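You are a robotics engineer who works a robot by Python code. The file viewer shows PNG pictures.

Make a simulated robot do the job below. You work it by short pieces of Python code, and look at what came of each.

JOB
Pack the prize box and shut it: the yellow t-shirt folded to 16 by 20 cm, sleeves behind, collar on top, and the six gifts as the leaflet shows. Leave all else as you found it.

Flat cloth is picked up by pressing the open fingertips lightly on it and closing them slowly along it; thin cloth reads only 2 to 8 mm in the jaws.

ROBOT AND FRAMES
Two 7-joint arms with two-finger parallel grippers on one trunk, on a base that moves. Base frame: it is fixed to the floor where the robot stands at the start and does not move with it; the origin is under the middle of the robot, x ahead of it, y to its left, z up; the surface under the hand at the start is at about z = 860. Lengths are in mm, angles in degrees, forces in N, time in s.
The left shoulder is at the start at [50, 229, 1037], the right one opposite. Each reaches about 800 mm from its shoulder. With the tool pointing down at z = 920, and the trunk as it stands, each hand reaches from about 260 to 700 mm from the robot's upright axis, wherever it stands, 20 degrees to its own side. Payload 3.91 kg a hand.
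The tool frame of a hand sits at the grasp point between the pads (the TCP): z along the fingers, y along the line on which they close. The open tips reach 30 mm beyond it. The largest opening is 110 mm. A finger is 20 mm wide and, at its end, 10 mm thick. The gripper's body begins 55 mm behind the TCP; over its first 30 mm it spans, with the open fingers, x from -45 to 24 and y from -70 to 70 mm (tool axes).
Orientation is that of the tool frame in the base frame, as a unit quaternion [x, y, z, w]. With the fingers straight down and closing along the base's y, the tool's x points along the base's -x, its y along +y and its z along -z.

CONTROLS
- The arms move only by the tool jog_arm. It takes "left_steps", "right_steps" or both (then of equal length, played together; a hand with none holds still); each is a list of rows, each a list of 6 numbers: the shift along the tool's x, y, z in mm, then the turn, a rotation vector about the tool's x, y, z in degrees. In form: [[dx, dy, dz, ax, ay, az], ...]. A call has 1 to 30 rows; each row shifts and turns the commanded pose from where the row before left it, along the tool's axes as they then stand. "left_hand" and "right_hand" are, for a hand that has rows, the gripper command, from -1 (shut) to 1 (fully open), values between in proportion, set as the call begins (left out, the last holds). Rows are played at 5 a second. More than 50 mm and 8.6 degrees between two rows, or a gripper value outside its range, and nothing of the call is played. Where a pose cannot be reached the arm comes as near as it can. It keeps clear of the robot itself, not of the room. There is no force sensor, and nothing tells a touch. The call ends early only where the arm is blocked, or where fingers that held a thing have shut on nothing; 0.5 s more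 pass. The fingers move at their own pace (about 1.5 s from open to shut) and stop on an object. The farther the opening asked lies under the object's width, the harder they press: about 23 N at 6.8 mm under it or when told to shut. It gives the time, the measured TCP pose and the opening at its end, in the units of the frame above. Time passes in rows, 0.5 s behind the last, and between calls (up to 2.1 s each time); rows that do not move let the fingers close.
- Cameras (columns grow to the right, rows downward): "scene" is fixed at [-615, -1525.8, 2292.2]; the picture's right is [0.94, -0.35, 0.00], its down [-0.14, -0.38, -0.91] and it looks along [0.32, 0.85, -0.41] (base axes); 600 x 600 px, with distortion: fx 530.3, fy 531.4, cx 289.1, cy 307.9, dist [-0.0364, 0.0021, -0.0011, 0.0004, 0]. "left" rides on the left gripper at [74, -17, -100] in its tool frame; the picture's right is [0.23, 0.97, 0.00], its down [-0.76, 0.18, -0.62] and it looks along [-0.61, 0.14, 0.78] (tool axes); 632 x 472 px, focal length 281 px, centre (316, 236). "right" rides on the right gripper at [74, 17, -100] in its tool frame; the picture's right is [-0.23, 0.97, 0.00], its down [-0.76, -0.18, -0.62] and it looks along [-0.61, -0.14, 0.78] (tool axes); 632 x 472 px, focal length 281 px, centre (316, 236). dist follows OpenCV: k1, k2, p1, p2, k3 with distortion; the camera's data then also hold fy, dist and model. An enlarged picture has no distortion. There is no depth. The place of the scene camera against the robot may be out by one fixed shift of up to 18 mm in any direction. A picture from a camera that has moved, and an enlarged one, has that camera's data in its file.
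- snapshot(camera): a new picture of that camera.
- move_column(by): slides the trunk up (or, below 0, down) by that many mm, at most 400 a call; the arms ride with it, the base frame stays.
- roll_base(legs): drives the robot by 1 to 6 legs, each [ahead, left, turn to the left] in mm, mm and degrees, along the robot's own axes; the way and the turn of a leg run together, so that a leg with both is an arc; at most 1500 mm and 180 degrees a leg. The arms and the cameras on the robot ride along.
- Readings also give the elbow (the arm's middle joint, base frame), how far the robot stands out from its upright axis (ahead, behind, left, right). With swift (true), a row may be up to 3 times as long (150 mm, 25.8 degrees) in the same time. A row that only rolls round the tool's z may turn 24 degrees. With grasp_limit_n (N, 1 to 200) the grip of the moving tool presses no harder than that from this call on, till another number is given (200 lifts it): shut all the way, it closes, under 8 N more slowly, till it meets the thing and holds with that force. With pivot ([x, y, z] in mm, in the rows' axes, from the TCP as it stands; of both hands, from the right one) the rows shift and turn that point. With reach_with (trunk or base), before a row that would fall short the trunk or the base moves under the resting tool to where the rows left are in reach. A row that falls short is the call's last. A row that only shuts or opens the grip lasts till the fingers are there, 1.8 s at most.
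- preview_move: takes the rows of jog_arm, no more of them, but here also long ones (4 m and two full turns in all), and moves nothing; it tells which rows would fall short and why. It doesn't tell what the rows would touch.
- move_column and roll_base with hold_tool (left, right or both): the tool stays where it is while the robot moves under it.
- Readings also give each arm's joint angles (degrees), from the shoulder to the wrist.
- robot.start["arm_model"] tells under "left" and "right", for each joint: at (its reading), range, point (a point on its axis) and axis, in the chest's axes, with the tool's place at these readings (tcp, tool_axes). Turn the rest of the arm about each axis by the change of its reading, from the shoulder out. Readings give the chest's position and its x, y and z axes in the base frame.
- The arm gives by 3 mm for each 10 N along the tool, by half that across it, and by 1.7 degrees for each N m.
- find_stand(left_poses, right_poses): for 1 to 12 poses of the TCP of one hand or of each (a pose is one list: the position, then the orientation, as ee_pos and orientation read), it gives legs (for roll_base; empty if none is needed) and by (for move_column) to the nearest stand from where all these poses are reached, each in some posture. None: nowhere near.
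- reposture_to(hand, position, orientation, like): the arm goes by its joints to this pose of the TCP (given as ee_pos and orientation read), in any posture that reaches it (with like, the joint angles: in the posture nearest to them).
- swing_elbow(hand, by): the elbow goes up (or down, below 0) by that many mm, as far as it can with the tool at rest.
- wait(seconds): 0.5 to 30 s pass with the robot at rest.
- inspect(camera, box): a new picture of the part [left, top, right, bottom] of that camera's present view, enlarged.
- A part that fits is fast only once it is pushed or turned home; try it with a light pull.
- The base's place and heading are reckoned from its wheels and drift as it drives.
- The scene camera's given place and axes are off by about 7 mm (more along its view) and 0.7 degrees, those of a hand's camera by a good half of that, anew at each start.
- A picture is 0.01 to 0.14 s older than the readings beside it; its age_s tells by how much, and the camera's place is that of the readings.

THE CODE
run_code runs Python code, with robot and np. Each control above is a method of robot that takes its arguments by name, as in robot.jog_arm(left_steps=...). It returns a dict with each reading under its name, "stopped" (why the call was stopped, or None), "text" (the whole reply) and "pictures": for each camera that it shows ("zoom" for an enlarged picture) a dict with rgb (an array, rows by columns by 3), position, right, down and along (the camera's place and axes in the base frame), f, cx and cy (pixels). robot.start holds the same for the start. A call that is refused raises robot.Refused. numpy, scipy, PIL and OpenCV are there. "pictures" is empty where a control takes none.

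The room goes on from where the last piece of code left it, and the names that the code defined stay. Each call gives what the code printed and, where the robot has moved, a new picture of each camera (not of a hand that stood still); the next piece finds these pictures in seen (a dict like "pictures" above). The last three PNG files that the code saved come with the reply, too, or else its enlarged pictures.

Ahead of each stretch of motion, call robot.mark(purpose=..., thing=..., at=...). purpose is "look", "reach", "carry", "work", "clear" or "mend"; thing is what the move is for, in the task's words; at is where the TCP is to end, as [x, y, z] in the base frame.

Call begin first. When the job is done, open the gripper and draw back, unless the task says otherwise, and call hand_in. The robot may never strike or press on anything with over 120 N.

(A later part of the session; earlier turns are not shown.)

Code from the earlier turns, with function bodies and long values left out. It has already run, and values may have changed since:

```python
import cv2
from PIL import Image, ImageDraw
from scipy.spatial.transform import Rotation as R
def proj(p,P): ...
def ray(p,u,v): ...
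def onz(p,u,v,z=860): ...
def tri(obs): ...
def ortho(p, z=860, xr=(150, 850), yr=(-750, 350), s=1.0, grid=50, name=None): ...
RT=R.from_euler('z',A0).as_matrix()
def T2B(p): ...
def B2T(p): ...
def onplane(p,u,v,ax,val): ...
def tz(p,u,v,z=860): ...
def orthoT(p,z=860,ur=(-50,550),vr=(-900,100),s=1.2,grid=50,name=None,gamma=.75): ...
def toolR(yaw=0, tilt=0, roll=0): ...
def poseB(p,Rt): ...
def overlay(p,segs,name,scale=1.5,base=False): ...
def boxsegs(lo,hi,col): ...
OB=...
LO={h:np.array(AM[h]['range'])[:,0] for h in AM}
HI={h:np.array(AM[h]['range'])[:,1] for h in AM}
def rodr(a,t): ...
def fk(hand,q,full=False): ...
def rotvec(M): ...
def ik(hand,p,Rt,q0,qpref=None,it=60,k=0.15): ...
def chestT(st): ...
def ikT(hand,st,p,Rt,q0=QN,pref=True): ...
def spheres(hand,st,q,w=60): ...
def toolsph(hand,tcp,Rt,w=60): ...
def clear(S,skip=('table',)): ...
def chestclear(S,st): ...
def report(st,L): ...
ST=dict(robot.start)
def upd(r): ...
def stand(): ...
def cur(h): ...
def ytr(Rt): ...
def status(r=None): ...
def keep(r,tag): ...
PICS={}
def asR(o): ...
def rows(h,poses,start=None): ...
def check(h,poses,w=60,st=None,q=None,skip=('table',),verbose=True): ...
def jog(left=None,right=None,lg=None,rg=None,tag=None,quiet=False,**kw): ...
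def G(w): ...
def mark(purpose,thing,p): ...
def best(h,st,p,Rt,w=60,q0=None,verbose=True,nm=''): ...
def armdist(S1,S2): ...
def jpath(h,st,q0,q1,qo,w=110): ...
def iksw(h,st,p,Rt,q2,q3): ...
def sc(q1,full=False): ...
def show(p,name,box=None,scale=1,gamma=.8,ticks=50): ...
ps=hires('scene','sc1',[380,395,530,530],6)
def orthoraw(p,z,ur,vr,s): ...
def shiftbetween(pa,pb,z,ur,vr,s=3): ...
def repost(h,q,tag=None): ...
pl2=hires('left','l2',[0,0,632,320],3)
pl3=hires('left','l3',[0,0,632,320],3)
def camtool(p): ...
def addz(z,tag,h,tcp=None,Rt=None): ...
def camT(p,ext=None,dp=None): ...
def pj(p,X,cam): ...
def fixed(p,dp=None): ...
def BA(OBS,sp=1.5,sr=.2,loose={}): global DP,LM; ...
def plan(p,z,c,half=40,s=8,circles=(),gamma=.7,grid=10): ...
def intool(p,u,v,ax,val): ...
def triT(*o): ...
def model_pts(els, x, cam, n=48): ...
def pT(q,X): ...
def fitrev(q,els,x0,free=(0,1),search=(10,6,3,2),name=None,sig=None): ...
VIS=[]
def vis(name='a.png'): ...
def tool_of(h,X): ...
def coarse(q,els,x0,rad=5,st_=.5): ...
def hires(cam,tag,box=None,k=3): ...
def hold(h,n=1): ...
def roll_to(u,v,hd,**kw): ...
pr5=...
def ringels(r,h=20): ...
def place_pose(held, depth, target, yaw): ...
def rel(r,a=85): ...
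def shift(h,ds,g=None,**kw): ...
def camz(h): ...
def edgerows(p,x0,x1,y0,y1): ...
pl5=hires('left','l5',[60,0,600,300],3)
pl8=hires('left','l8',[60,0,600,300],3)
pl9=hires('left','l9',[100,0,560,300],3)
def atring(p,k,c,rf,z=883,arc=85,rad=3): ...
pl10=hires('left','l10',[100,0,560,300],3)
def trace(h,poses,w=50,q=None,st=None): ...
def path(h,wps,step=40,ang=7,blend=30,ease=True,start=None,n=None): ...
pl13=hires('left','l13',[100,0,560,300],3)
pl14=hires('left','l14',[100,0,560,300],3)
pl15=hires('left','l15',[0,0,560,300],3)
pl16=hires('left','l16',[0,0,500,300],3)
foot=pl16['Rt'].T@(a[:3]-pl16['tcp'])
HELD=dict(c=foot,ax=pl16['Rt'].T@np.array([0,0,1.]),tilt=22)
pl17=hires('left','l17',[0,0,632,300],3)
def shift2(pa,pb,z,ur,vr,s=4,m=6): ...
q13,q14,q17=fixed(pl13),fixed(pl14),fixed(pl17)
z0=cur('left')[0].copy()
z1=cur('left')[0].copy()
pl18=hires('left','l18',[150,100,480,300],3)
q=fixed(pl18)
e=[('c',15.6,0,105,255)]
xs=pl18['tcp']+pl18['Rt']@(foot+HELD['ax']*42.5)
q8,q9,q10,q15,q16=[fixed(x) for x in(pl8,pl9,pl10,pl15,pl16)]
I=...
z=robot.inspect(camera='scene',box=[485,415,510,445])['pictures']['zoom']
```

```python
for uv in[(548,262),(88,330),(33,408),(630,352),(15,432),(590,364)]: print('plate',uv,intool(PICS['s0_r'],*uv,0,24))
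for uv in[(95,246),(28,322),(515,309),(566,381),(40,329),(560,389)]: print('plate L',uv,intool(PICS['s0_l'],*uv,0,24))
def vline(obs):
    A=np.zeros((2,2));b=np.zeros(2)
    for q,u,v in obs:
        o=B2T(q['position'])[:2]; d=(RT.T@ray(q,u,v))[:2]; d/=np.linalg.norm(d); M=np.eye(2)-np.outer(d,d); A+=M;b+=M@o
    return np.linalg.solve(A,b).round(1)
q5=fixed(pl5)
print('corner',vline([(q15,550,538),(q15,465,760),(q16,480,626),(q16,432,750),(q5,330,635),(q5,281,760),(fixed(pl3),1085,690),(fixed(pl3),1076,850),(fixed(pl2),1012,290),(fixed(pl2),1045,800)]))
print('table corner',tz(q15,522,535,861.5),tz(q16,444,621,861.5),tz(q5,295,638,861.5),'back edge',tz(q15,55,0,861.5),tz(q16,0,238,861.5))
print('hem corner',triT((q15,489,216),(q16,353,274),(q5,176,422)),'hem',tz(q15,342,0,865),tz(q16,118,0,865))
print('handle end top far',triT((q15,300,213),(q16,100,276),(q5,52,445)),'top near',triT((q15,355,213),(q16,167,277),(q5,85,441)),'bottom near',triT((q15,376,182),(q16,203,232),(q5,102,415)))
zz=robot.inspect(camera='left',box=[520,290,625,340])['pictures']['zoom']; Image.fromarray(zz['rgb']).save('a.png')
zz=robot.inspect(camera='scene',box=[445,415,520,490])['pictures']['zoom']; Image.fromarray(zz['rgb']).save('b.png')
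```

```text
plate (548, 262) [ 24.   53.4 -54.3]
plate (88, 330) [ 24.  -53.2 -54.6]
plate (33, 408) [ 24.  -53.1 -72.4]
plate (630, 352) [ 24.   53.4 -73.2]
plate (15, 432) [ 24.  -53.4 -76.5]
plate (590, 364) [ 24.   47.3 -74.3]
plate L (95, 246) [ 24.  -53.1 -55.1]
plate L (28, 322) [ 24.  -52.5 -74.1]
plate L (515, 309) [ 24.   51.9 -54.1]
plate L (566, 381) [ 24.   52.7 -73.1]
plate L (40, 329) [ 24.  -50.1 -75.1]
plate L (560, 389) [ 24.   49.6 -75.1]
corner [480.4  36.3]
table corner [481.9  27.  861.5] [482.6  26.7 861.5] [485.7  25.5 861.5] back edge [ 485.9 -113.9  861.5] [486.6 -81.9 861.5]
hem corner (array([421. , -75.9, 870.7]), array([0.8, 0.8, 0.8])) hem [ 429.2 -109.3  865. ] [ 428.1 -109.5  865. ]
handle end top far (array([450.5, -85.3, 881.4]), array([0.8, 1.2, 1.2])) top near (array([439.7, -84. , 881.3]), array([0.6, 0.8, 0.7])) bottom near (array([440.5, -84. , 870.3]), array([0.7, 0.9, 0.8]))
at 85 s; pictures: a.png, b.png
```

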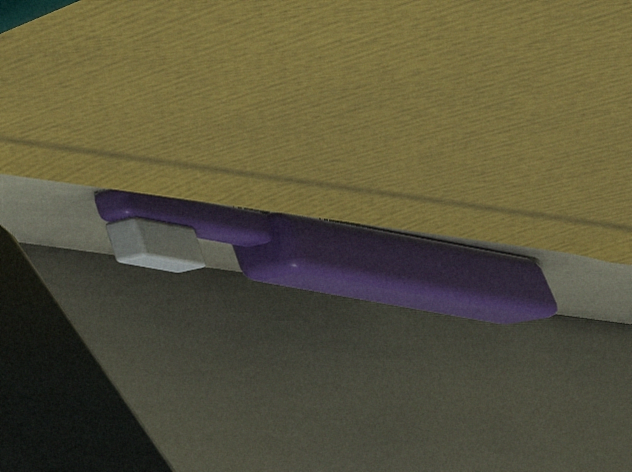

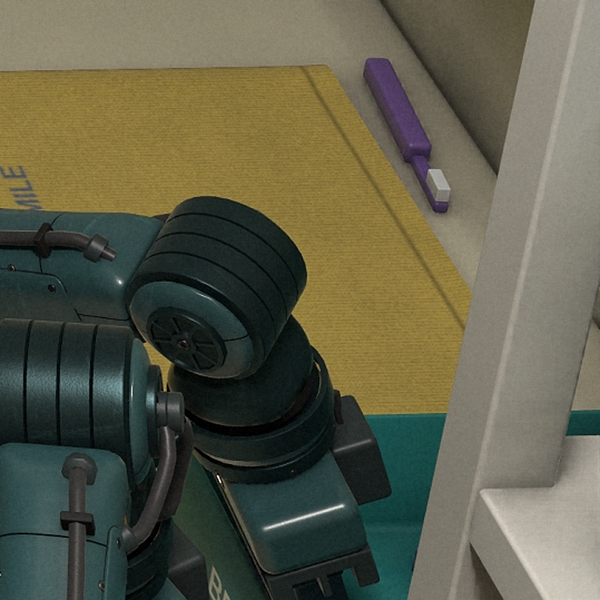

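```python
def toolsph(hand,tcp,Rt,w=60):
    L=[(0,0,-190,52),(0,0,-140,46),(80,-17 if hand=='left' else 17,-108,27)]
    for y in(-30,0,30): L+=[(-8*(y==0),y,-82,34 if y==0 else 29)]
    for y in(-1,1): L+=[(0,y*(w/2+3),20,9),(0,y*(w/2+6),-10,11),(0,y*(w/2+6),-45,13)]
    L=np.array(L,float); return np.c_[L[:,:3]@Rt.T+tcp,L[:,3]]
OB['back']=([488,-2000,0],[700,200,2500])
def rebase(P,Rt,s1,s0):
    c1,R1=chestT(s1);c0,R0=chestT(s0); return c0+R0@R1.T@(np.array(P,float)-c1),R0@R1.T@Rt
sC=(-228,-440,-10,1232.8)
Rb=toolR(-94.5,0,15)
P0,R0_=rebase((375,-135,965),toolR(-90,5,15),sC,stand()); print(P0,ytr(R0_))
p,Rt=cur('left')
ps_=path('left',[(p+[-3,0,35],None),(p+[0,25,72],(-8,24)),((265,-330,990),(-45,14,15)),(P0,R0_)],step=47,blend=22); q_=trace('left',ps_,37)
s0=np.array(stand())
for t in np.linspace(0,1,4):
    s=s0*(1-t)+np.array(sC)*t; print(clear(spheres('left',s,q_,25)),clear(spheres('right',s,ST['right_joint angles'],35)))
q_=trace('left',path('left',[((430,-135,930),Rb),((445,-135,892),Rb)],start=(np.array((375,-135,965.)),toolR(-90,5,15))),22,q=q_,st=sC)
```

```text
[ 283.73 -121.78  965.1 ] [-79.68   5.    15.  ]
[ 234. -554.  946.] [-0. 22.  0.] [  34.   -9.  -40.   90.    1. -104.   41.] [ -24. -359.  988.] (192, 'lid1', 19) 0
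[ 234. -543.  975.] [-3. 23.  0.] [  36.   -7.  -39.   94.    3. -108.   37.] [ -15. -352.  993.] (187, 'ledge', 10) 0
[ 238. -518.  995.] [-10.  24.   1.] [  37.   -4.  -37.   99.    8. -110.   30.] [  -8. -331.  995.] (170, 'ledge', 11) 0
[ 243. -485.  995.] [-16.  23.   4.] [  37.    1.  -35.  101.   13. -110.   22.] [  -5. -303.  996.] (158, 'ledge', 11) 0
[ 247. -451.  994.] [-22.  21.   7.] [  38.    7.  -34.  103.   17. -110.   15.] [  -5. -275.  998.] (151, 'ledge', 11) 0
[ 252. -417.  993.] [-28.  20.   9.] [  38.   12.  -32.  103.   21. -109.    7.] [  -5. -247. 1002.] (144, 'brR', 15) 0
[ 257. -383.  992.] [-35.  18.  12.] [  38.   17.  -31.  104.   25. -108.   -1.] [  -8. -220. 1008.] (140, 'ledge', 11) 0
[ 262. -349.  991.] [-41.  15.  14.] [  38.   22.  -30.  103.   29. -107.   -9.] [ -12. -194. 1015.] (134, 'ledge', 10) 0
[ 267. -311.  988.] [-48.  13.  15.] [  38.   27.  -28.  102.   33. -104.  -18.] [ -20. -167. 1023.] (128, 'ledge', 10) 0
[ 270. -269.  983.] [-55.  11.  16.] [  37.   33.  -26.  100.   38. -101.  -29.] [ -32. -139. 1033.] (122, 'ledge', 10) 0
[ 274. -227.  978.] [-62.  10.  16.] [ 37.  38. -24.  97.  43. -98. -40.] [ -42. -117. 1044.] (116, 'ledge', 10) 0
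[ 278. -185.  973.] [-69.   8.  16.] [ 37.  42. -23.  92.  47. -95. -51.] [ -51.  -98. 1056.] (98, 'frame', 12) 0
[ 281. -153.  969.] [-74.   6.  15.] [ 38.  45. -23.  88.  50. -93. -61.] [ -55.  -88. 1065.] (65, 'frame', 12) 0
[ 283. -132.  966.] [-78.   5.  15.] [ 38.  46. -23.  85.  52. -91. -67.] [ -56.  -82. 1071.] (45, 'frame', 12) 0
[ 284. -122.  965.] [-80.   5.  15.] [ 39.  47. -23.  83.  53. -91. -70.] [ -57.  -80. 1074.] (37, 'frame', 12) 0
(37, 'frame', 12) (73, 'shelf', 13)
(23, 'switch', 12) (84, 'shelf', 13)
(14, 'switch', 12) (97, 'shelf', 13)
(13, 'frame', 5) (112, 'shelf', 13)
[ 391. -135.  955.] [-91.   4.  15.] [ 41.  44. -25.  78.  50. -89. -73.] [  59.  -44. 1074.] (12, 'ledge', 10) 0
[ 415. -135.  938.] [-93.   1.  15.] [ 45.  41. -28.  69.  47. -86. -78.] [  76.  -63. 1076.] (11, 'brL', 9) 0
[ 433. -135.  917.] [-94.   0.  15.] [ 48.  38. -30.  60.  45. -82. -82.] [  89.  -80. 1078.] (13, 'brL', 9) 0
[ 442. -135.  901.] [-95.  -0.  15.] [ 49.  36. -31.  55.  44. -79. -84.] [  95.  -90. 1077.] (10, 'back', 15) 0
[ 445. -135.  892.] [-95.  -0.  15.] [ 50.  34. -31.  52.  44. -77. -85.] [  97.  -95. 1077.] (6, 'back', 15) 0
at 85 s; pictures: none, as the robot has not moved
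```

```python
def swing(h,st,q,dz):
    q=np.array(q,float); p,Rt=fk(h,q); z0=fk(h,q,True)[2][3,2]
    for i in range(400):
        tcp,Rc,pts,axs=fk(h,q,True); J=np.vstack([np.cross(axs,tcp-pts).T,300*axs.T]); n=np.linalg.svd(J)[2][-1]
        g=sum(np.cross(axs[k],pts[3]-pts[k])[2]*n[k] for k in range(3)); n=n*np.sign(g*dz)
        q2=q+np.degrees(n*.01)
        if abs(g)<8 or (q2<LO[h]+1).any() or (q2>HI[h]-1).any() or (pts[3,2]-z0)*np.sign(dz)>=abs(dz): break
        q,_=ik(h,p,Rt,q2)
    return q
sC=(-222,-475,-10,1232.8)
Pm,Rm_=(355,-185,965),toolR(-85,5,18)
P0,R0_=rebase(Pm,Rm_,sC,stand()); print(P0,ytr(R0_))
ps_=path('left',[(p+[-3,0,35],None),(p+[0,25,72],(-8,24)),((260,-340,990),(-45,14,15)),(P0,R0_)],step=47,blend=22); q_=check('left',ps_,37); print(spheres('left',stand(),q_)[4])
for dz in(0,-50):
    q2=swing('left',sC,q_,dz) if dz else q_
    for t in np.linspace(0,1,3):
        s=s0*(1-t)+np.array(sC)*t; print(clear(spheres('left',s,q2,25)),clear(spheres('right',s,ST['right_joint angles'],35)))
    q2=trace('left',path('left',[((425,-135,935),Rb),((445,-135,892),Rb)],start=(np.array(Pm,float),Rm_)),22,q=q2,st=sC)
```

```text
[ 260.84 -141.2   965.1 ] [-74.68   5.    18.  ]
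left rows 15 clear (53, 'frame', 12, 14) ikerr 0.0 chest 26 margin 5 q_end [ 32.  49. -20.  94.  50. -90. -59.]
[ -81.21  -71.8  1063.97   65.  ]
(53, 'frame', 12) (73, 'shelf', 13)
(62, 'switch', 12) (76, 'shelf', 13)
(44, 'ledge', 10) (82, 'shelf', 13)
[ 369. -175.  959.] [-87.   4.  17.] [ 34.  48. -22.  89.  50. -89. -64.] [  39.  -60. 1067.] (33, 'ledge', 10) 0
[ 391. -159.  949.] [-90.   2.  17.] [ 39.  46. -24.  80.  49. -87. -71.] [  54.  -70. 1072.] (20, 'ledge', 10) 0
[ 418. -142.  934.] [-93.   1.  15.] [ 44.  43. -27.  68.  48. -85. -80.] [  74.  -85. 1079.] (19, 'brL', 9) 0
[ 433. -135.  916.] [-94.   0.  15.] [ 47.  41. -29.  60.  47. -81. -85.] [  86.  -99. 1081.] (14, 'brL', 9) 0
[ 441. -135.  900.] [-95.  -0.  15.] [ 48.  39. -29.  55.  46. -78. -87.] [  92. -109. 1080.] (10, 'back', 15) 0
[ 445. -135.  892.] [-95.  -0.  15.] [ 49.  38. -30.  52.  46. -77. -88.] [  96. -114. 1080.] (6, 'back', 15) 0
(53, 'frame', 12) (73, 'shelf', 13)
(62, 'switch', 12) (76, 'shelf', 13)
(44, 'ledge', 10) (82, 'shelf', 13)
[ 369. -175.  959.] [-87.   4.  17.] [ 30.  34.  -4.  89.  35. -99. -75.] [  41. -113. 1020.] (33, 'ledge', 10) 0
[ 391. -159.  949.] [-90.   2.  17.] [ 34.  35.  -7.  80.  35. -96. -81.] [  56. -114. 1033.] (20, 'ledge', 10) 0
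[ 418. -142.  934.] [-93.   1.  15.] [ 40.  34. -10.  68.  34. -91. -88.] [  75. -120. 1048.] (19, 'brL', 9) 0
[ 433. -135.  916.] [-94.   0.  15.] [ 43.  33. -12.  60.  33. -87. -92.] [  87. -129. 1055.] (14, 'brL', 9) 0
[ 441. -135.  900.] [-95.  -0.  15.] [ 45.  32. -12.  55.  32. -83. -93.] [  93. -136. 1057.] (10, 'back', 15) 0
[ 445. -135.  892.] [-95.  -0.  15.] [ 46.  31. -13.  52.  32. -81. -94.] [  96. -140. 1059.] (6, 'back', 15) 0
at 85 s; pictures: none, as the robot has not moved
```

```python
q2_=fixed(pl2)
for uv in[(912,742),(938,741),(920,822),(945,815),(900,828),(988,805)]: print(uv,onplane(q2_,*uv,0,490).round())
for uv in[(990,845),(1085,858)]: print(uv,onplane(q2_,*uv,2,1205).round())
print('switch',onplane(q2_,1125,622,1,28).round(),onplane(q2_,1226,828,1,28).round())
z=robot.inspect(camera='scene',box=[465,325,565,425])['pictures']['zoom']; Image.fromarray(z['rgb']).save('a.png')
```

```text
(912, 742) [ 490.  -77. 1187.]
(938, 741) [ 490.  -55. 1190.]
(920, 822) [ 490.  -76. 1250.]
(945, 815) [ 490.  -55. 1250.]
(900, 828) [ 490.  -93. 1251.]
(988, 805) [ 490.  -16. 1251.]
(990, 845) [ 326. -107. 1205.]
(1085, 858) [ 279.  -76. 1205.]
switch [ 369.   28. 1101.] [ 282.   28. 1216.]
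at 85 s; pictures: a.png
```

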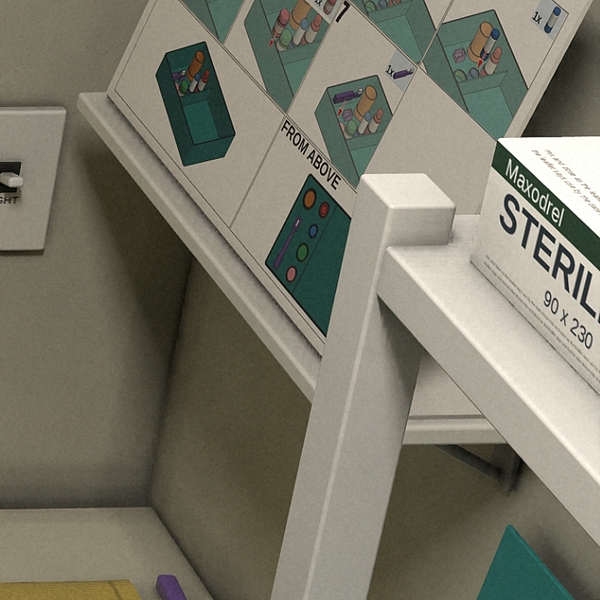

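```python
OB['ledge']=([346,-495,1240],[495,-5,1278]);OB['card']=([352,-470,1278],[495,-10,1400]);OB['card2']=([410,-470,1400],[495,-10,1540]);OB['brL']=([420,-82,1180],[495,-50,1250]);OB['brR']=([420,-455,1180],[495,-410,1250])
Pm,Rm_=(360,-185,950),toolR(-85,5,18)
P0,R0_=rebase(Pm,Rm_,sC,stand())
ps_=path('left',[(p+[-3,0,35],None),(p+[0,25,72],(-8,24)),((260,-340,990),(-45,14,15)),(P0,R0_)],step=47,blend=22); q_=check('left',ps_,37)
mark('reach','toothbrush',(445,-135,892))
r=jog(left=ps_,quiet=True)
def roll_exact(u,v,hd,**kw):
    # a leg with a turn is an arc: turn the chord back by half the turn
    s=stand(); th=np.radians(hd-s[2]); d=R.from_euler('z',-s[2]-np.degrees(th)/2,degrees=True).apply([u-s[0],v-s[1],0])/np.sinc(th/2/np.pi)
    r=upd(robot.roll_base(legs=[[float(d[0]),float(d[1]),float(hd-s[2])]],**kw)); status(r); return r
if not r['stopped']: r=roll_exact(*sC[:3])
pl19=hires('left','l19',[0,0,632,320],3); show(pl19,'a.png',ticks=100)
```

```text
left rows 15 clear (52, 'frame', 12, 14) ikerr 0.0 chest 26 margin 5 q_end [ 31.  48. -22.  92.  49. -88. -60.]
left [ 358.8 -183.2  948.4] ytr [-85.    5.   18.1] w 36.8 q [ 32  48 -23  92  50 -87 -60] elbow [  29.  -55. 1062.]
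right [  74.5 -713.7  996. ] ytr [ 6.3 15.1  0.3] w 34.7 q [  36   51  -45  141   56 -103   52] elbow [-121. -962. 1076.]
stand [-222.3 -474.6   -9.8 1232.3] t 90.2
at 90 s; pictures: scene, right, left, a.png
```

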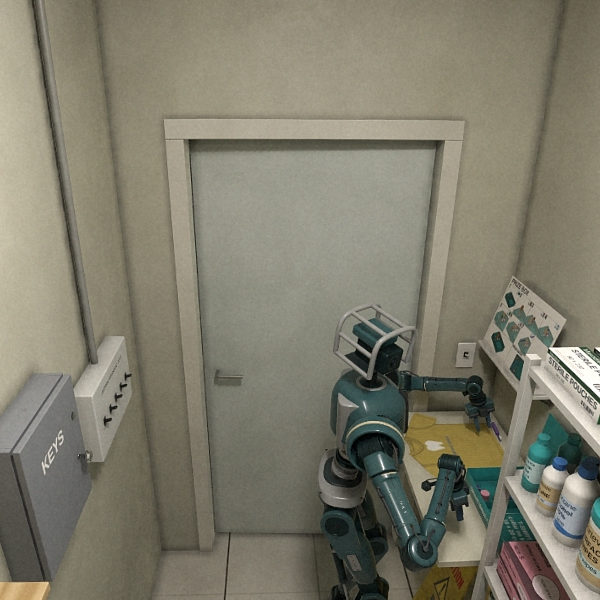

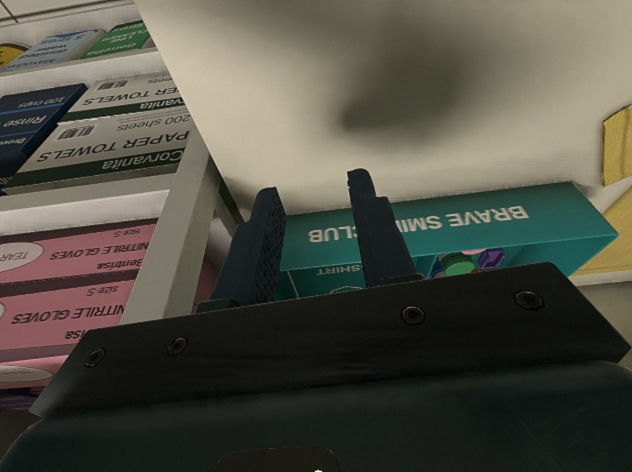

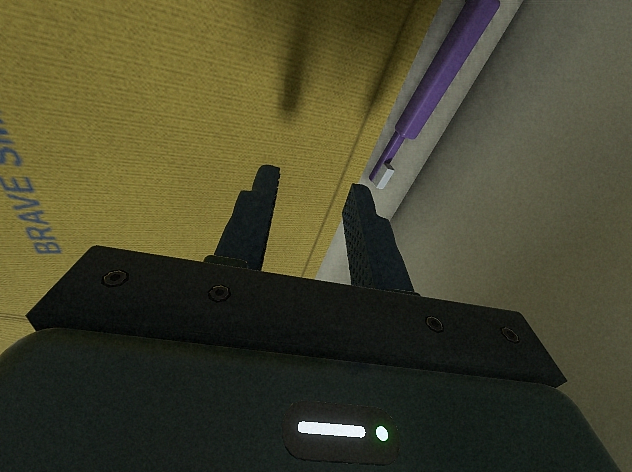

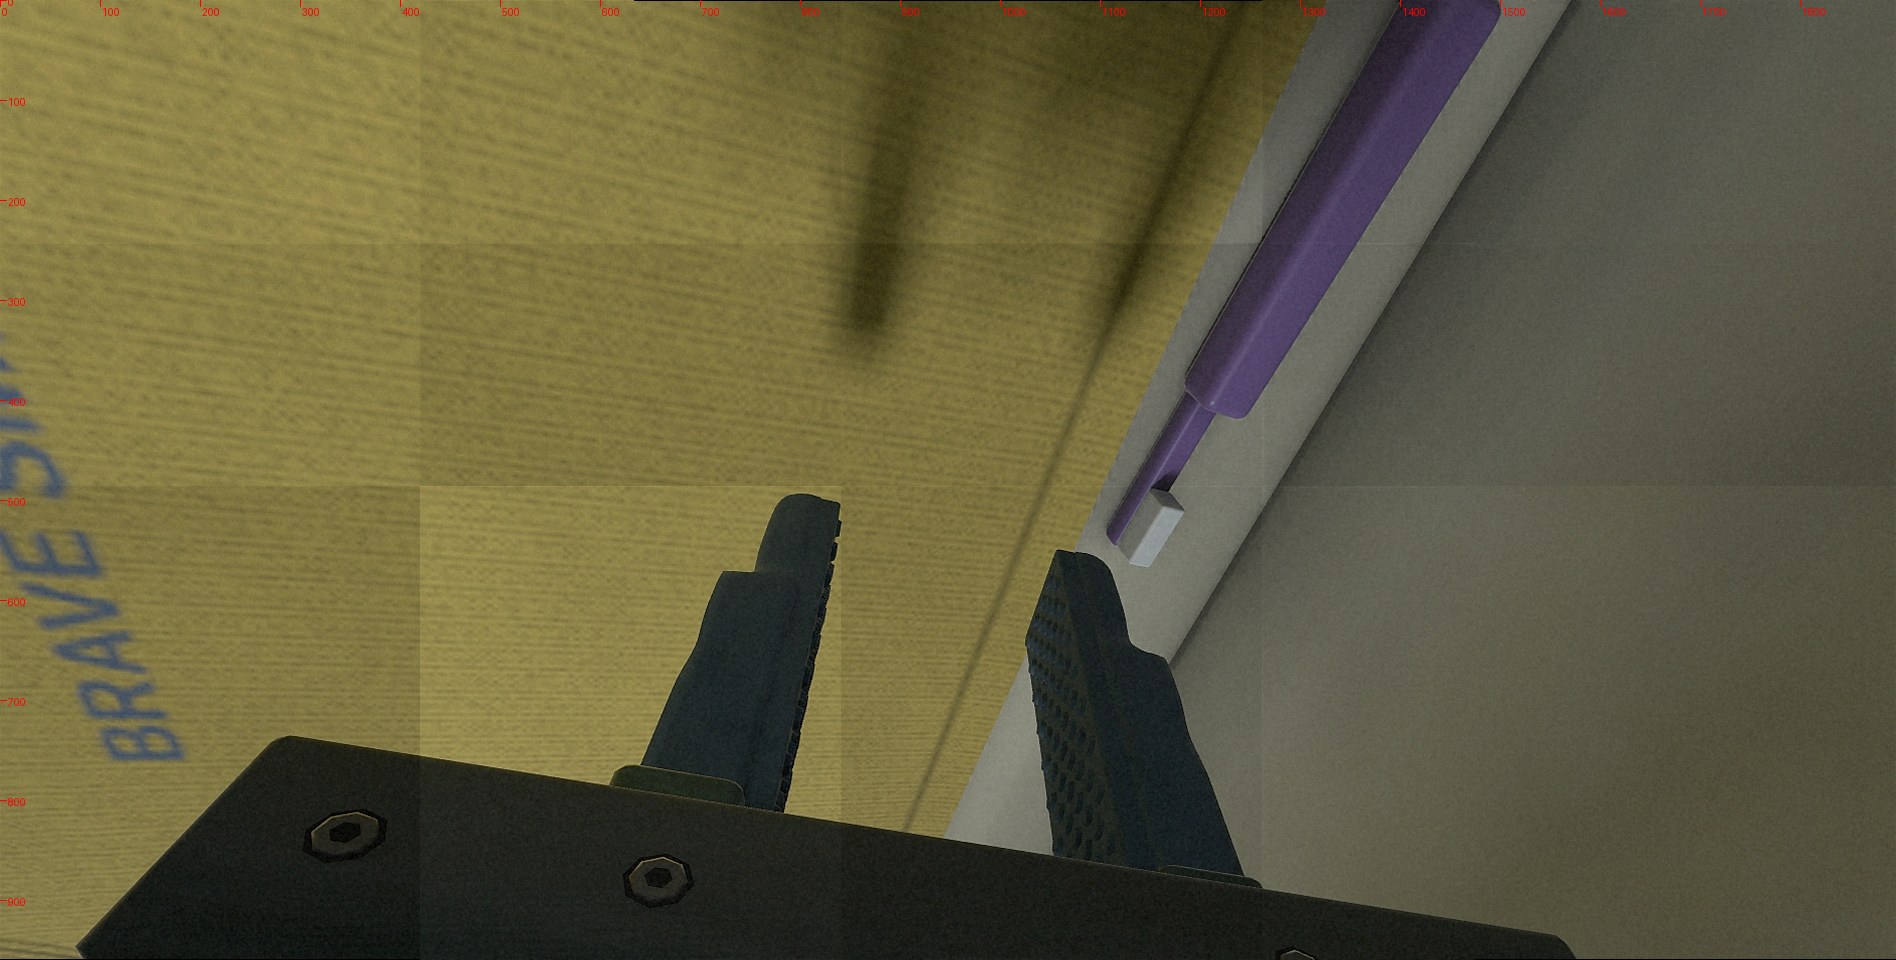

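```python
q19=fixed(pl19)
print('near bottom edge',tz(q19,1385,0,862.5),tz(q19,1188,372,862.5))
print('far top edge',tz(q19,1497,20,873.5),tz(q19,1250,410,873.5))
print('shoulder top near',tz(q19,1212,405,874),'tip',tz(q19,1110,540,864))
print('hem',tz(q19,1315,0,865),tz(q19,1075,552,865),'back edge',tz(q19,1568,0,861.5),tz(q19,1170,660,861.5))
orthoT(q19,874,(410,500),(-230,-60),6,grid=10,name='a.png')
```

```text
near bottom edge [442.5 -89.4 862.5] [ 440.9 -161.3  862.5]
far top edge [459.  -86.  873.5] [ 454.1 -163.1  873.5]
shoulder top near [ 442.5 -163.6  874. ] tip [ 442.  -208.4  864. ]
hem [426.4 -93.8 865. ] [ 432.3 -212.7  865. ] back edge [484.2 -77.3 861.5] [ 490.  -252.5  861.5]
at 90 s; pictures: a.png
```

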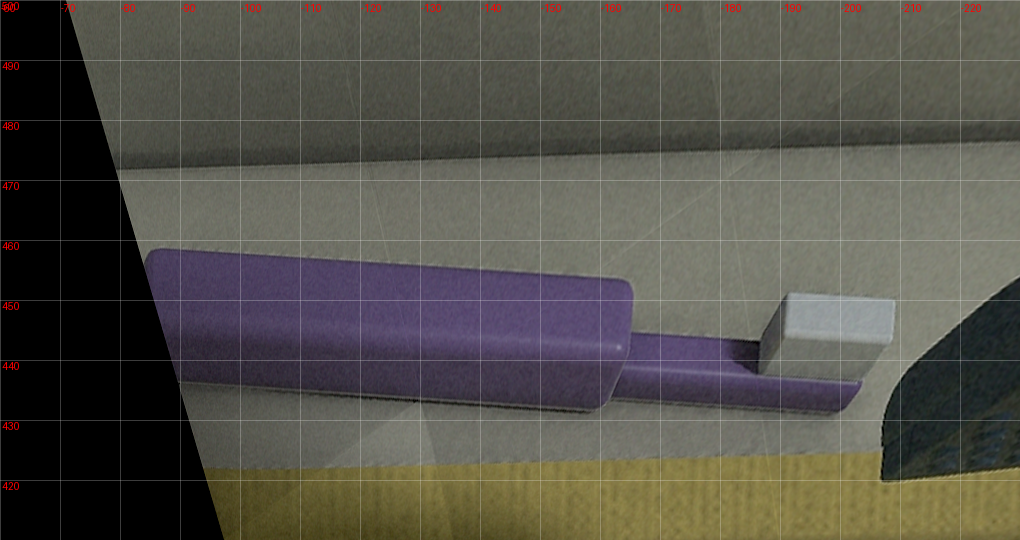

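```python
Rb=toolR(-94,0,17); Cb=np.array([448.5,-136,868.]); Pb=Cb-Rb[:,2]*30
ps_=path('left',[(Pb-Rb[:,2]*38+[-6,0,0],Rb),(Pb-Rb[:,2]*20,Rb)],step=32,blend=12); q_=trace('left',ps_,24); trace('left',[(Pb,Rb)],24,q=q_)
mark('reach','toothbrush',Pb)
jog(left=ps_,lg=G(24.5))
pl20=hires('left','l20',[100,0,560,320],3); show(pl20,'a.png',ticks=100); q20=fixed(pl20)
orthoT(q20,874,(410,500),(-230,-60),6,grid=10,name='b.png')
```

```text
[ 369. -175.  946.] [-86.   4.  18.] [ 34.  48. -24.  88.  50. -86. -63.] [  36.  -59. 1065.] (45, 'frame', 5) 0
[ 386. -162.  942.] [-89.   3.  18.] [ 37.  47. -25.  82.  50. -85. -69.] [  46.  -64. 1069.] (43, 'frame', 4) 0
[ 407. -146.  937.] [-92.   1.  17.] [ 41.  45. -27.  74.  49. -83. -76.] [  61.  -74. 1075.] (40, 'frame', 4) 0
[ 422. -137.  931.] [-94.   0.  17.] [ 44.  44. -28.  67.  48. -82. -81.] [  72.  -82. 1079.] (32, 'back', 15) 0
[ 430. -135.  921.] [-94.  -0.  17.] [ 45.  42. -29.  63.  48. -80. -83.] [  78.  -90. 1079.] (24, 'back', 15) 0
[ 434. -135.  916.] [-94.  -0.  17.] [ 46.  41. -29.  61.  47. -79. -84.] [  81.  -94. 1079.] (20, 'back', 15) 0
[ 440. -135.  897.] [-94.  -0.  17.] [ 46.  40. -30.  57.  47. -76. -86.] [  85. -103. 1076.] (15, 'back', 15) 0
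left [ 433.3 -135.5  915.4] ytr [-94.    0.1  16.9] w 24.6 q [ 46  42 -29  62  48 -79 -84] elbow [  80.  -94. 1079.]
right [  74.5 -713.7  996.1] ytr [ 6.3 15.1  0.3] w 34.7 q [  36   51  -45  141   56 -103   52] elbow [-120. -961. 1076.]
stand [-222.3 -474.6   -9.8 1232.3] t 91.9
at 92 s; pictures: scene, left, a.png, b.png
```

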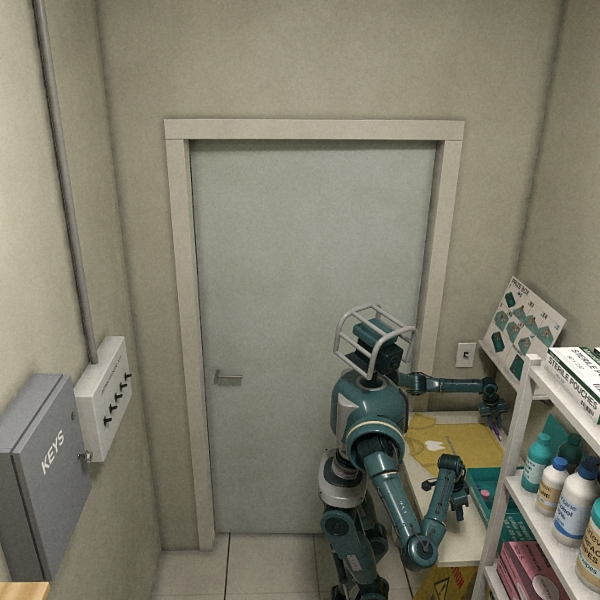

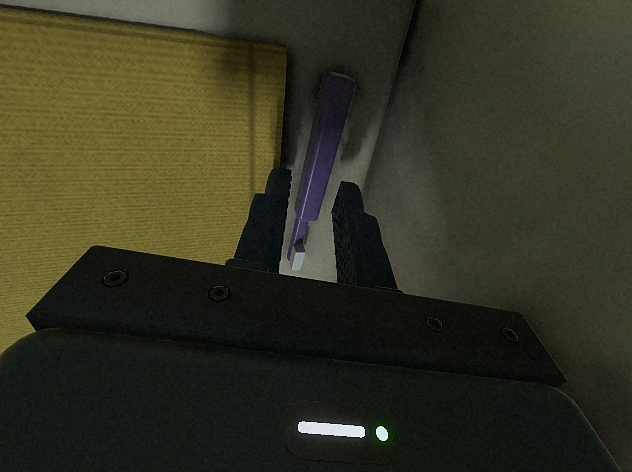

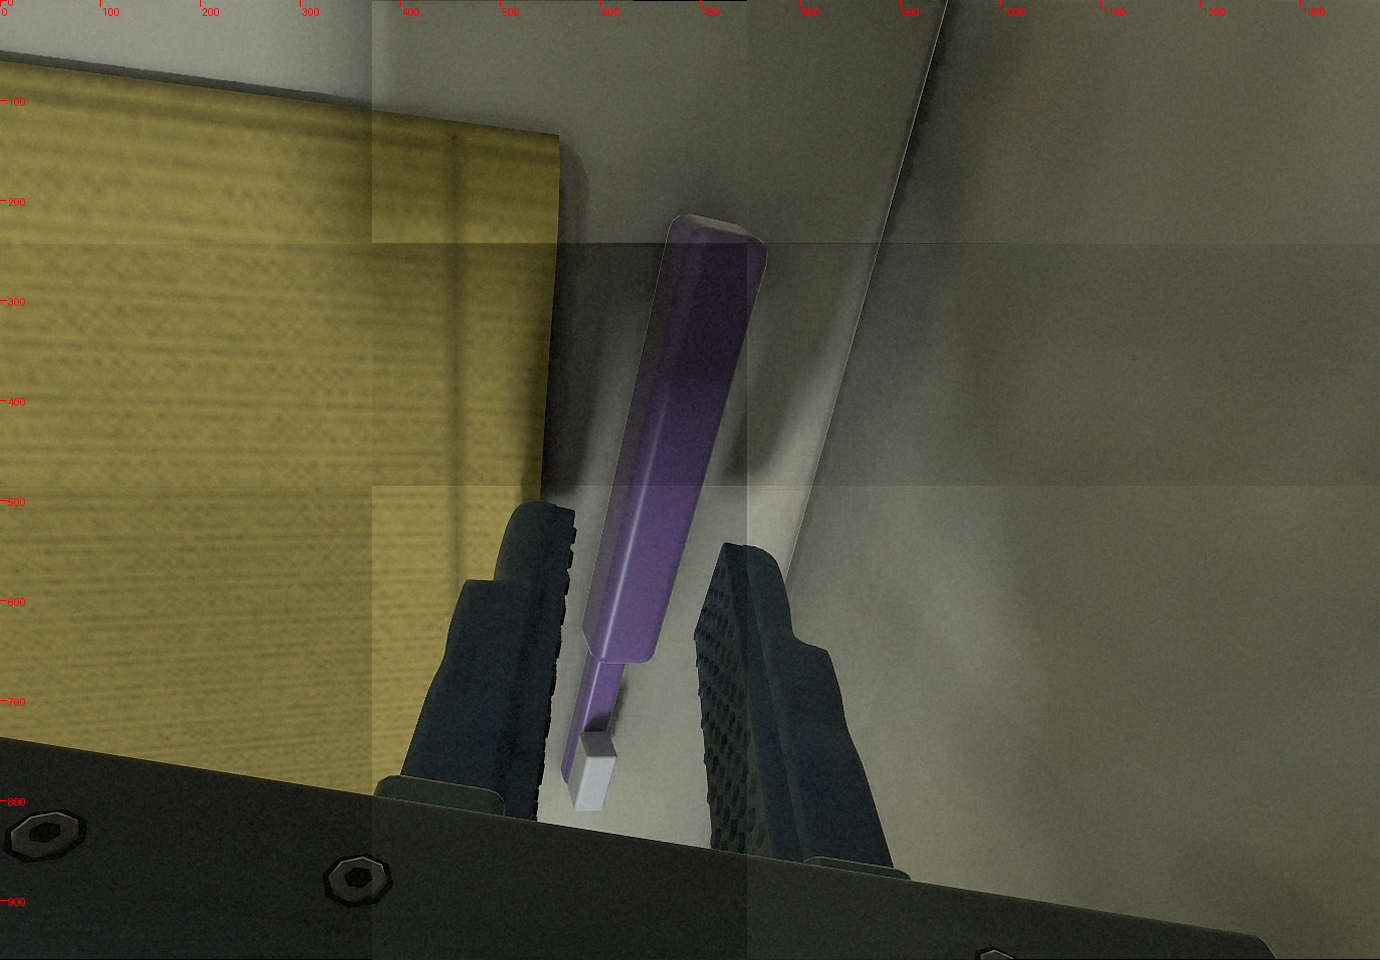

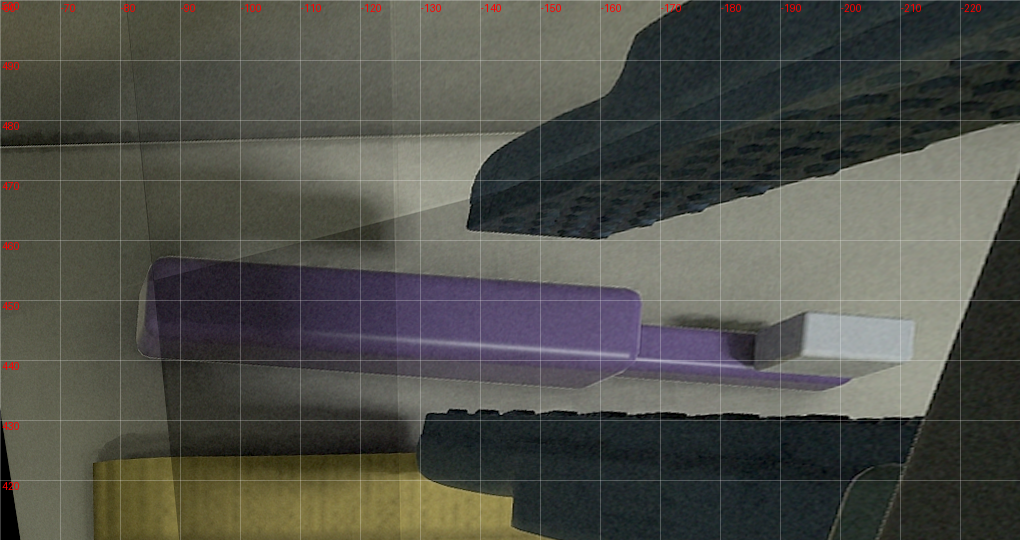

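```python
for nm,a_,b_ in[('bristle TL',(1163,511),(586,757)),('bristle TR',(1184,511),(616,756)),('bristle far L',(1130,564),(575,810)),('bristle far R',(1148,567),(602,809)),('shoulder far',(1246,416),(651,660)),('shoulder bottom',(1185,383),(582,630)),('tip bottom',(1107,533),(562,772))]: print(nm,triT((q19,*a_),(q20,*b_)))
for z in(859,861.5,864): print(z,'back edge',tz(q19,1568,0,z),tz(q20,946,0,z),tz(q20,790,578,z),tz(q19,1170,660,z))
for z in(872,874,876): print(z,'far top edge',tz(q19,1250,410,z),tz(q20,655,648,z),tz(q20,766,260,z))
print('near bottom',tz(q20,668,235,863),tz(q20,583,625,863))
```

```text
bristle TL (array([ 438.9, -188.2,  880.3]), array([0.6, 0.6]))
bristle TR (array([ 445.3, -187.8,  880.4]), array([0., 0.]))
bristle far L (array([ 437.9, -204.4,  880.5]), array([0.2, 0.2]))
bristle far R (array([ 444.5, -205.3,  880. ]), array([0., 0.]))
shoulder far (array([ 450. , -163.1,  877.8]), array([0.1, 0.1]))
shoulder bottom (array([ 437.6, -162.3,  867.6]), array([0., 0.]))
tip bottom (array([ 437.4, -204.4,  867.5]), array([0.2, 0.2]))
859 back edge [486.7 -76.9 859. ] [484.4 -52.4 859. ] [ 488.7 -155.9  859. ] [ 492.7 -254.6  859. ]
861.5 back edge [484.2 -77.3 861.5] [482.9 -52.6 861.5] [ 487.1 -154.3  861.5] [ 490.  -252.5  861.5]
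864 back edge [481.6 -77.8 864. ] [481.3 -52.7 864. ] [ 485.5 -152.7  864. ] [ 487.4 -250.4  864. ]
872 far top edge [ 455.5 -163.6  872. ] [ 453.  -164.6  872. ] [458.2 -88.  872. ]
874 far top edge [ 453.6 -162.9  874. ] [ 452.1 -163.   874. ] [457.2 -87.6 874. ]
876 far top edge [ 451.8 -162.2  876. ] [ 451.2 -161.5  876. ] [456.3 -87.1 876. ]
near bottom [444.5 -87.9 863. ] [ 439.2 -164.3  863. ]
at 92 s; pictures: none, as the robot has not moved
```

```python
Cb=np.array([446.8,-136,870.]); Pb=Cb-Rb[:,2]*30+Rb[:,2]*2.5
mark('reach','toothbrush',Pb)
jog(left=path('left',[(Pb-Rb[:,2]*12,Rb),(Pb,Rb)],step=9,blend=3))
print('commanded',Pb,'off',cur('left')[0]-Pb)
pl21=hires('left','l21',[200,40,440,320],4); show(pl21,'a.png',ticks=100); q21=fixed(pl21)
```

```text
left [ 438.6 -135.3  902.5] ytr [-93.9   0.2  17. ] w 24.6 q [ 47  40 -30  57  47 -77 -86] elbow [  85. -102. 1077.]
right [  73.4 -714.2  996.3] ytr [ 6.3 15.2  0.2] w 34.7 q [  36   51  -45  141   56 -103   52] elbow [-121. -962. 1076.]
stand [-223.7 -475.3   -9.8 1232.4] t 93.2
commanded [ 438.78 -135.44  896.3 ] off [-0.14  0.13  6.2 ]
at 93 s; pictures: scene, left, a.png
```

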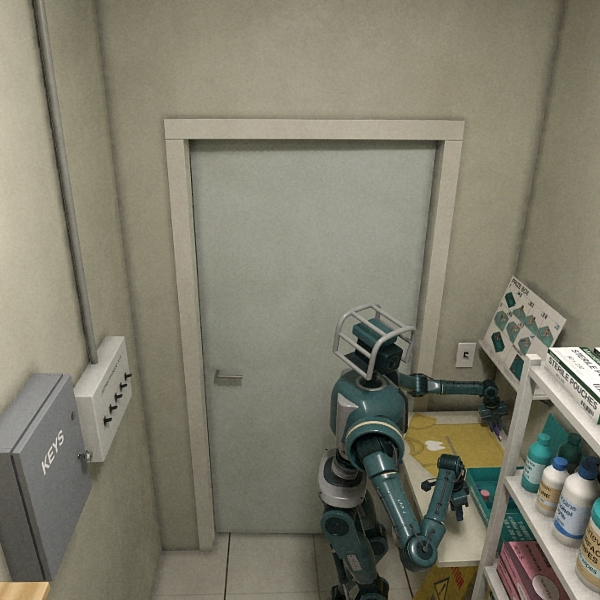

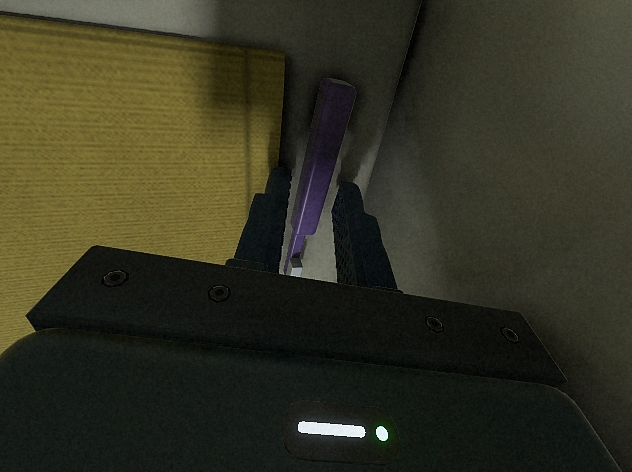

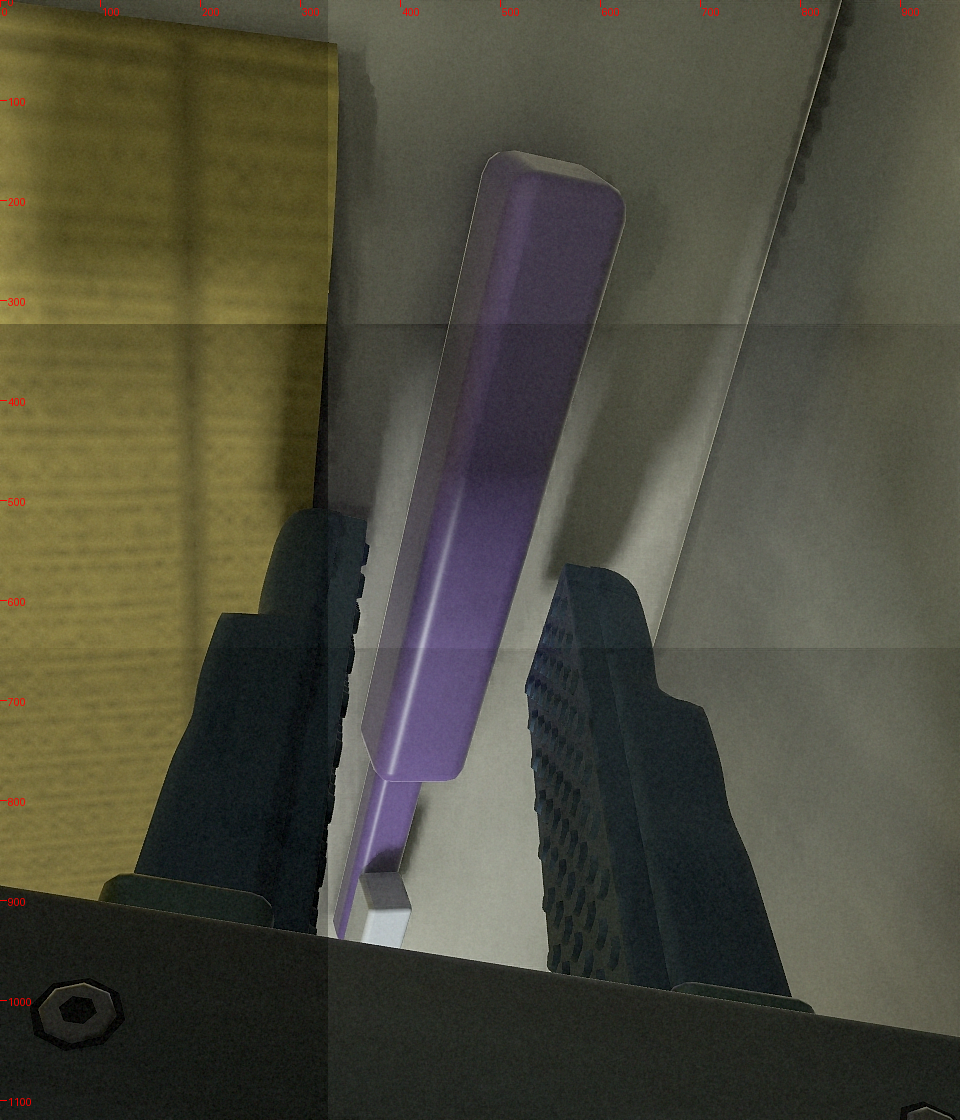

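```python
shift('left',[(0,0,3.8)],quiet=True)
r=upd(robot.jog_arm(left_steps=[[0]*6],left_hand=-1,grasp_limit_n=7)); status(r)
r=upd(robot.jog_arm(left_steps=[[0]*6],left_hand=-1,grasp_limit_n=200)); status(r)
pl22=hires('left','l22',[200,40,440,320],4); show(pl22,'a.png',ticks=100); q22=fixed(pl22)
```

```text
left [ 438.8 -135.2  901.8] ytr [-93.9   0.1  16.8] w 15.2 q [ 47  40 -30  58  47 -77 -85] elbow [  85. -102. 1077.]
right [  74.2 -714.   996.2] ytr [ 6.3 15.1  0.3] w 34.7 q [  36   51  -45  141   56 -103   52] elbow [-120. -961. 1076.]
stand [-222.3 -474.7   -9.8 1232.3] t 94.8
left [ 438.9 -135.2  901.8] ytr [-93.9   0.1  16.8] w 14.5 q [ 47  40 -30  58  47 -77 -85] elbow [  85. -102. 1077.]
right [  74.2 -714.1  996.2] ytr [ 6.3 15.1  0.3] w 34.7 q [  36   51  -45  141   56 -103   52] elbow [-120. -961. 1076.]
stand [-222.4 -474.8   -9.8 1232.3] t 95.6
at 96 s; pictures: scene, left, a.png
```

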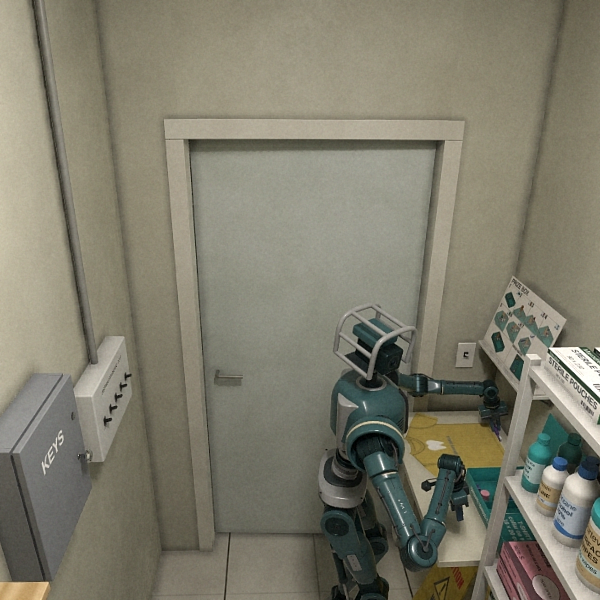

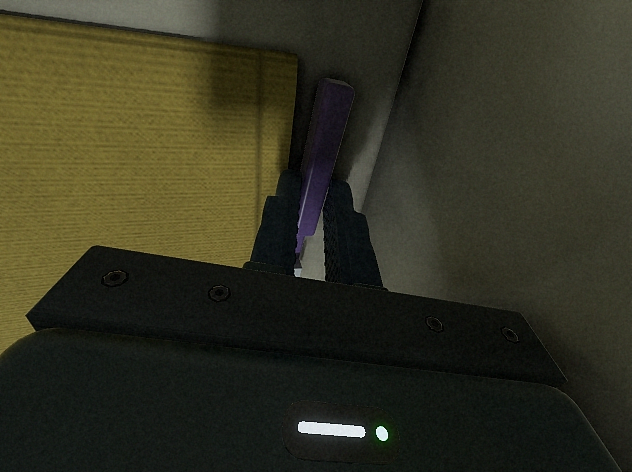

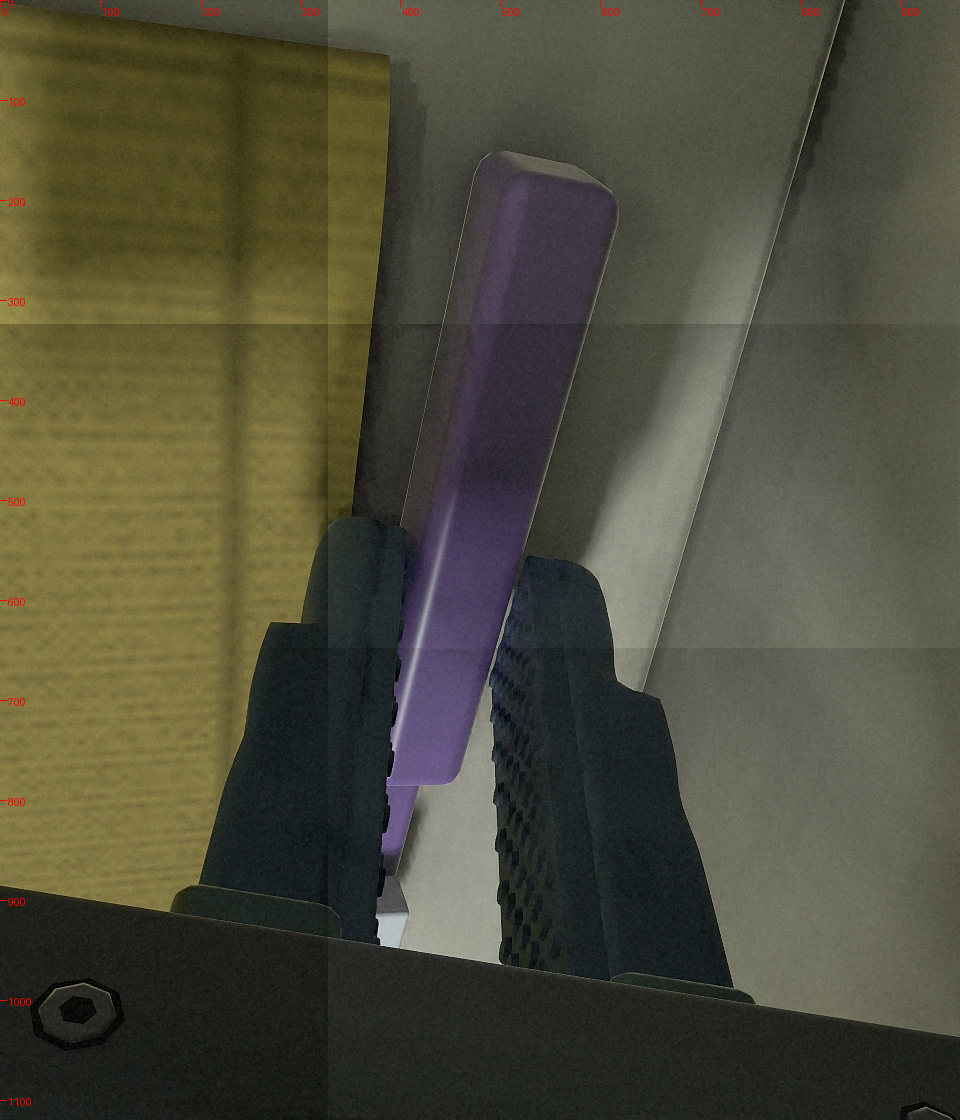

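```python
mark('mend','toothbrush',Pb)
shift('left',[(0,0,0)],g=G(36),quiet=True)
shift('left',[(0,0,5),(0,0,5)],quiet=True)
pl23=hires('left','l23',[200,40,440,320],4); show(pl23,'a.png',ticks=100); q23=fixed(pl23); status()
orthoT(q23,868,(410,500),(-200,-60),6,grid=10,name='b.png')
```

```text
left [ 438.9 -134.8  910.6] ytr [-93.9   0.1  16.8] w 36.6 q [ 47  40 -30  59  47 -78 -85] elbow [  85. -100. 1080.]
right [  74.4 -713.9  996.2] ytr [ 6.3 15.1  0.3] w 34.7 q [  36   51  -45  141   56 -103   52] elbow [-120. -961. 1076.]
stand [-222.2 -474.6   -9.8 1232.2] t 97.2
at 97 s; pictures: scene, left, a.png, b.png
```

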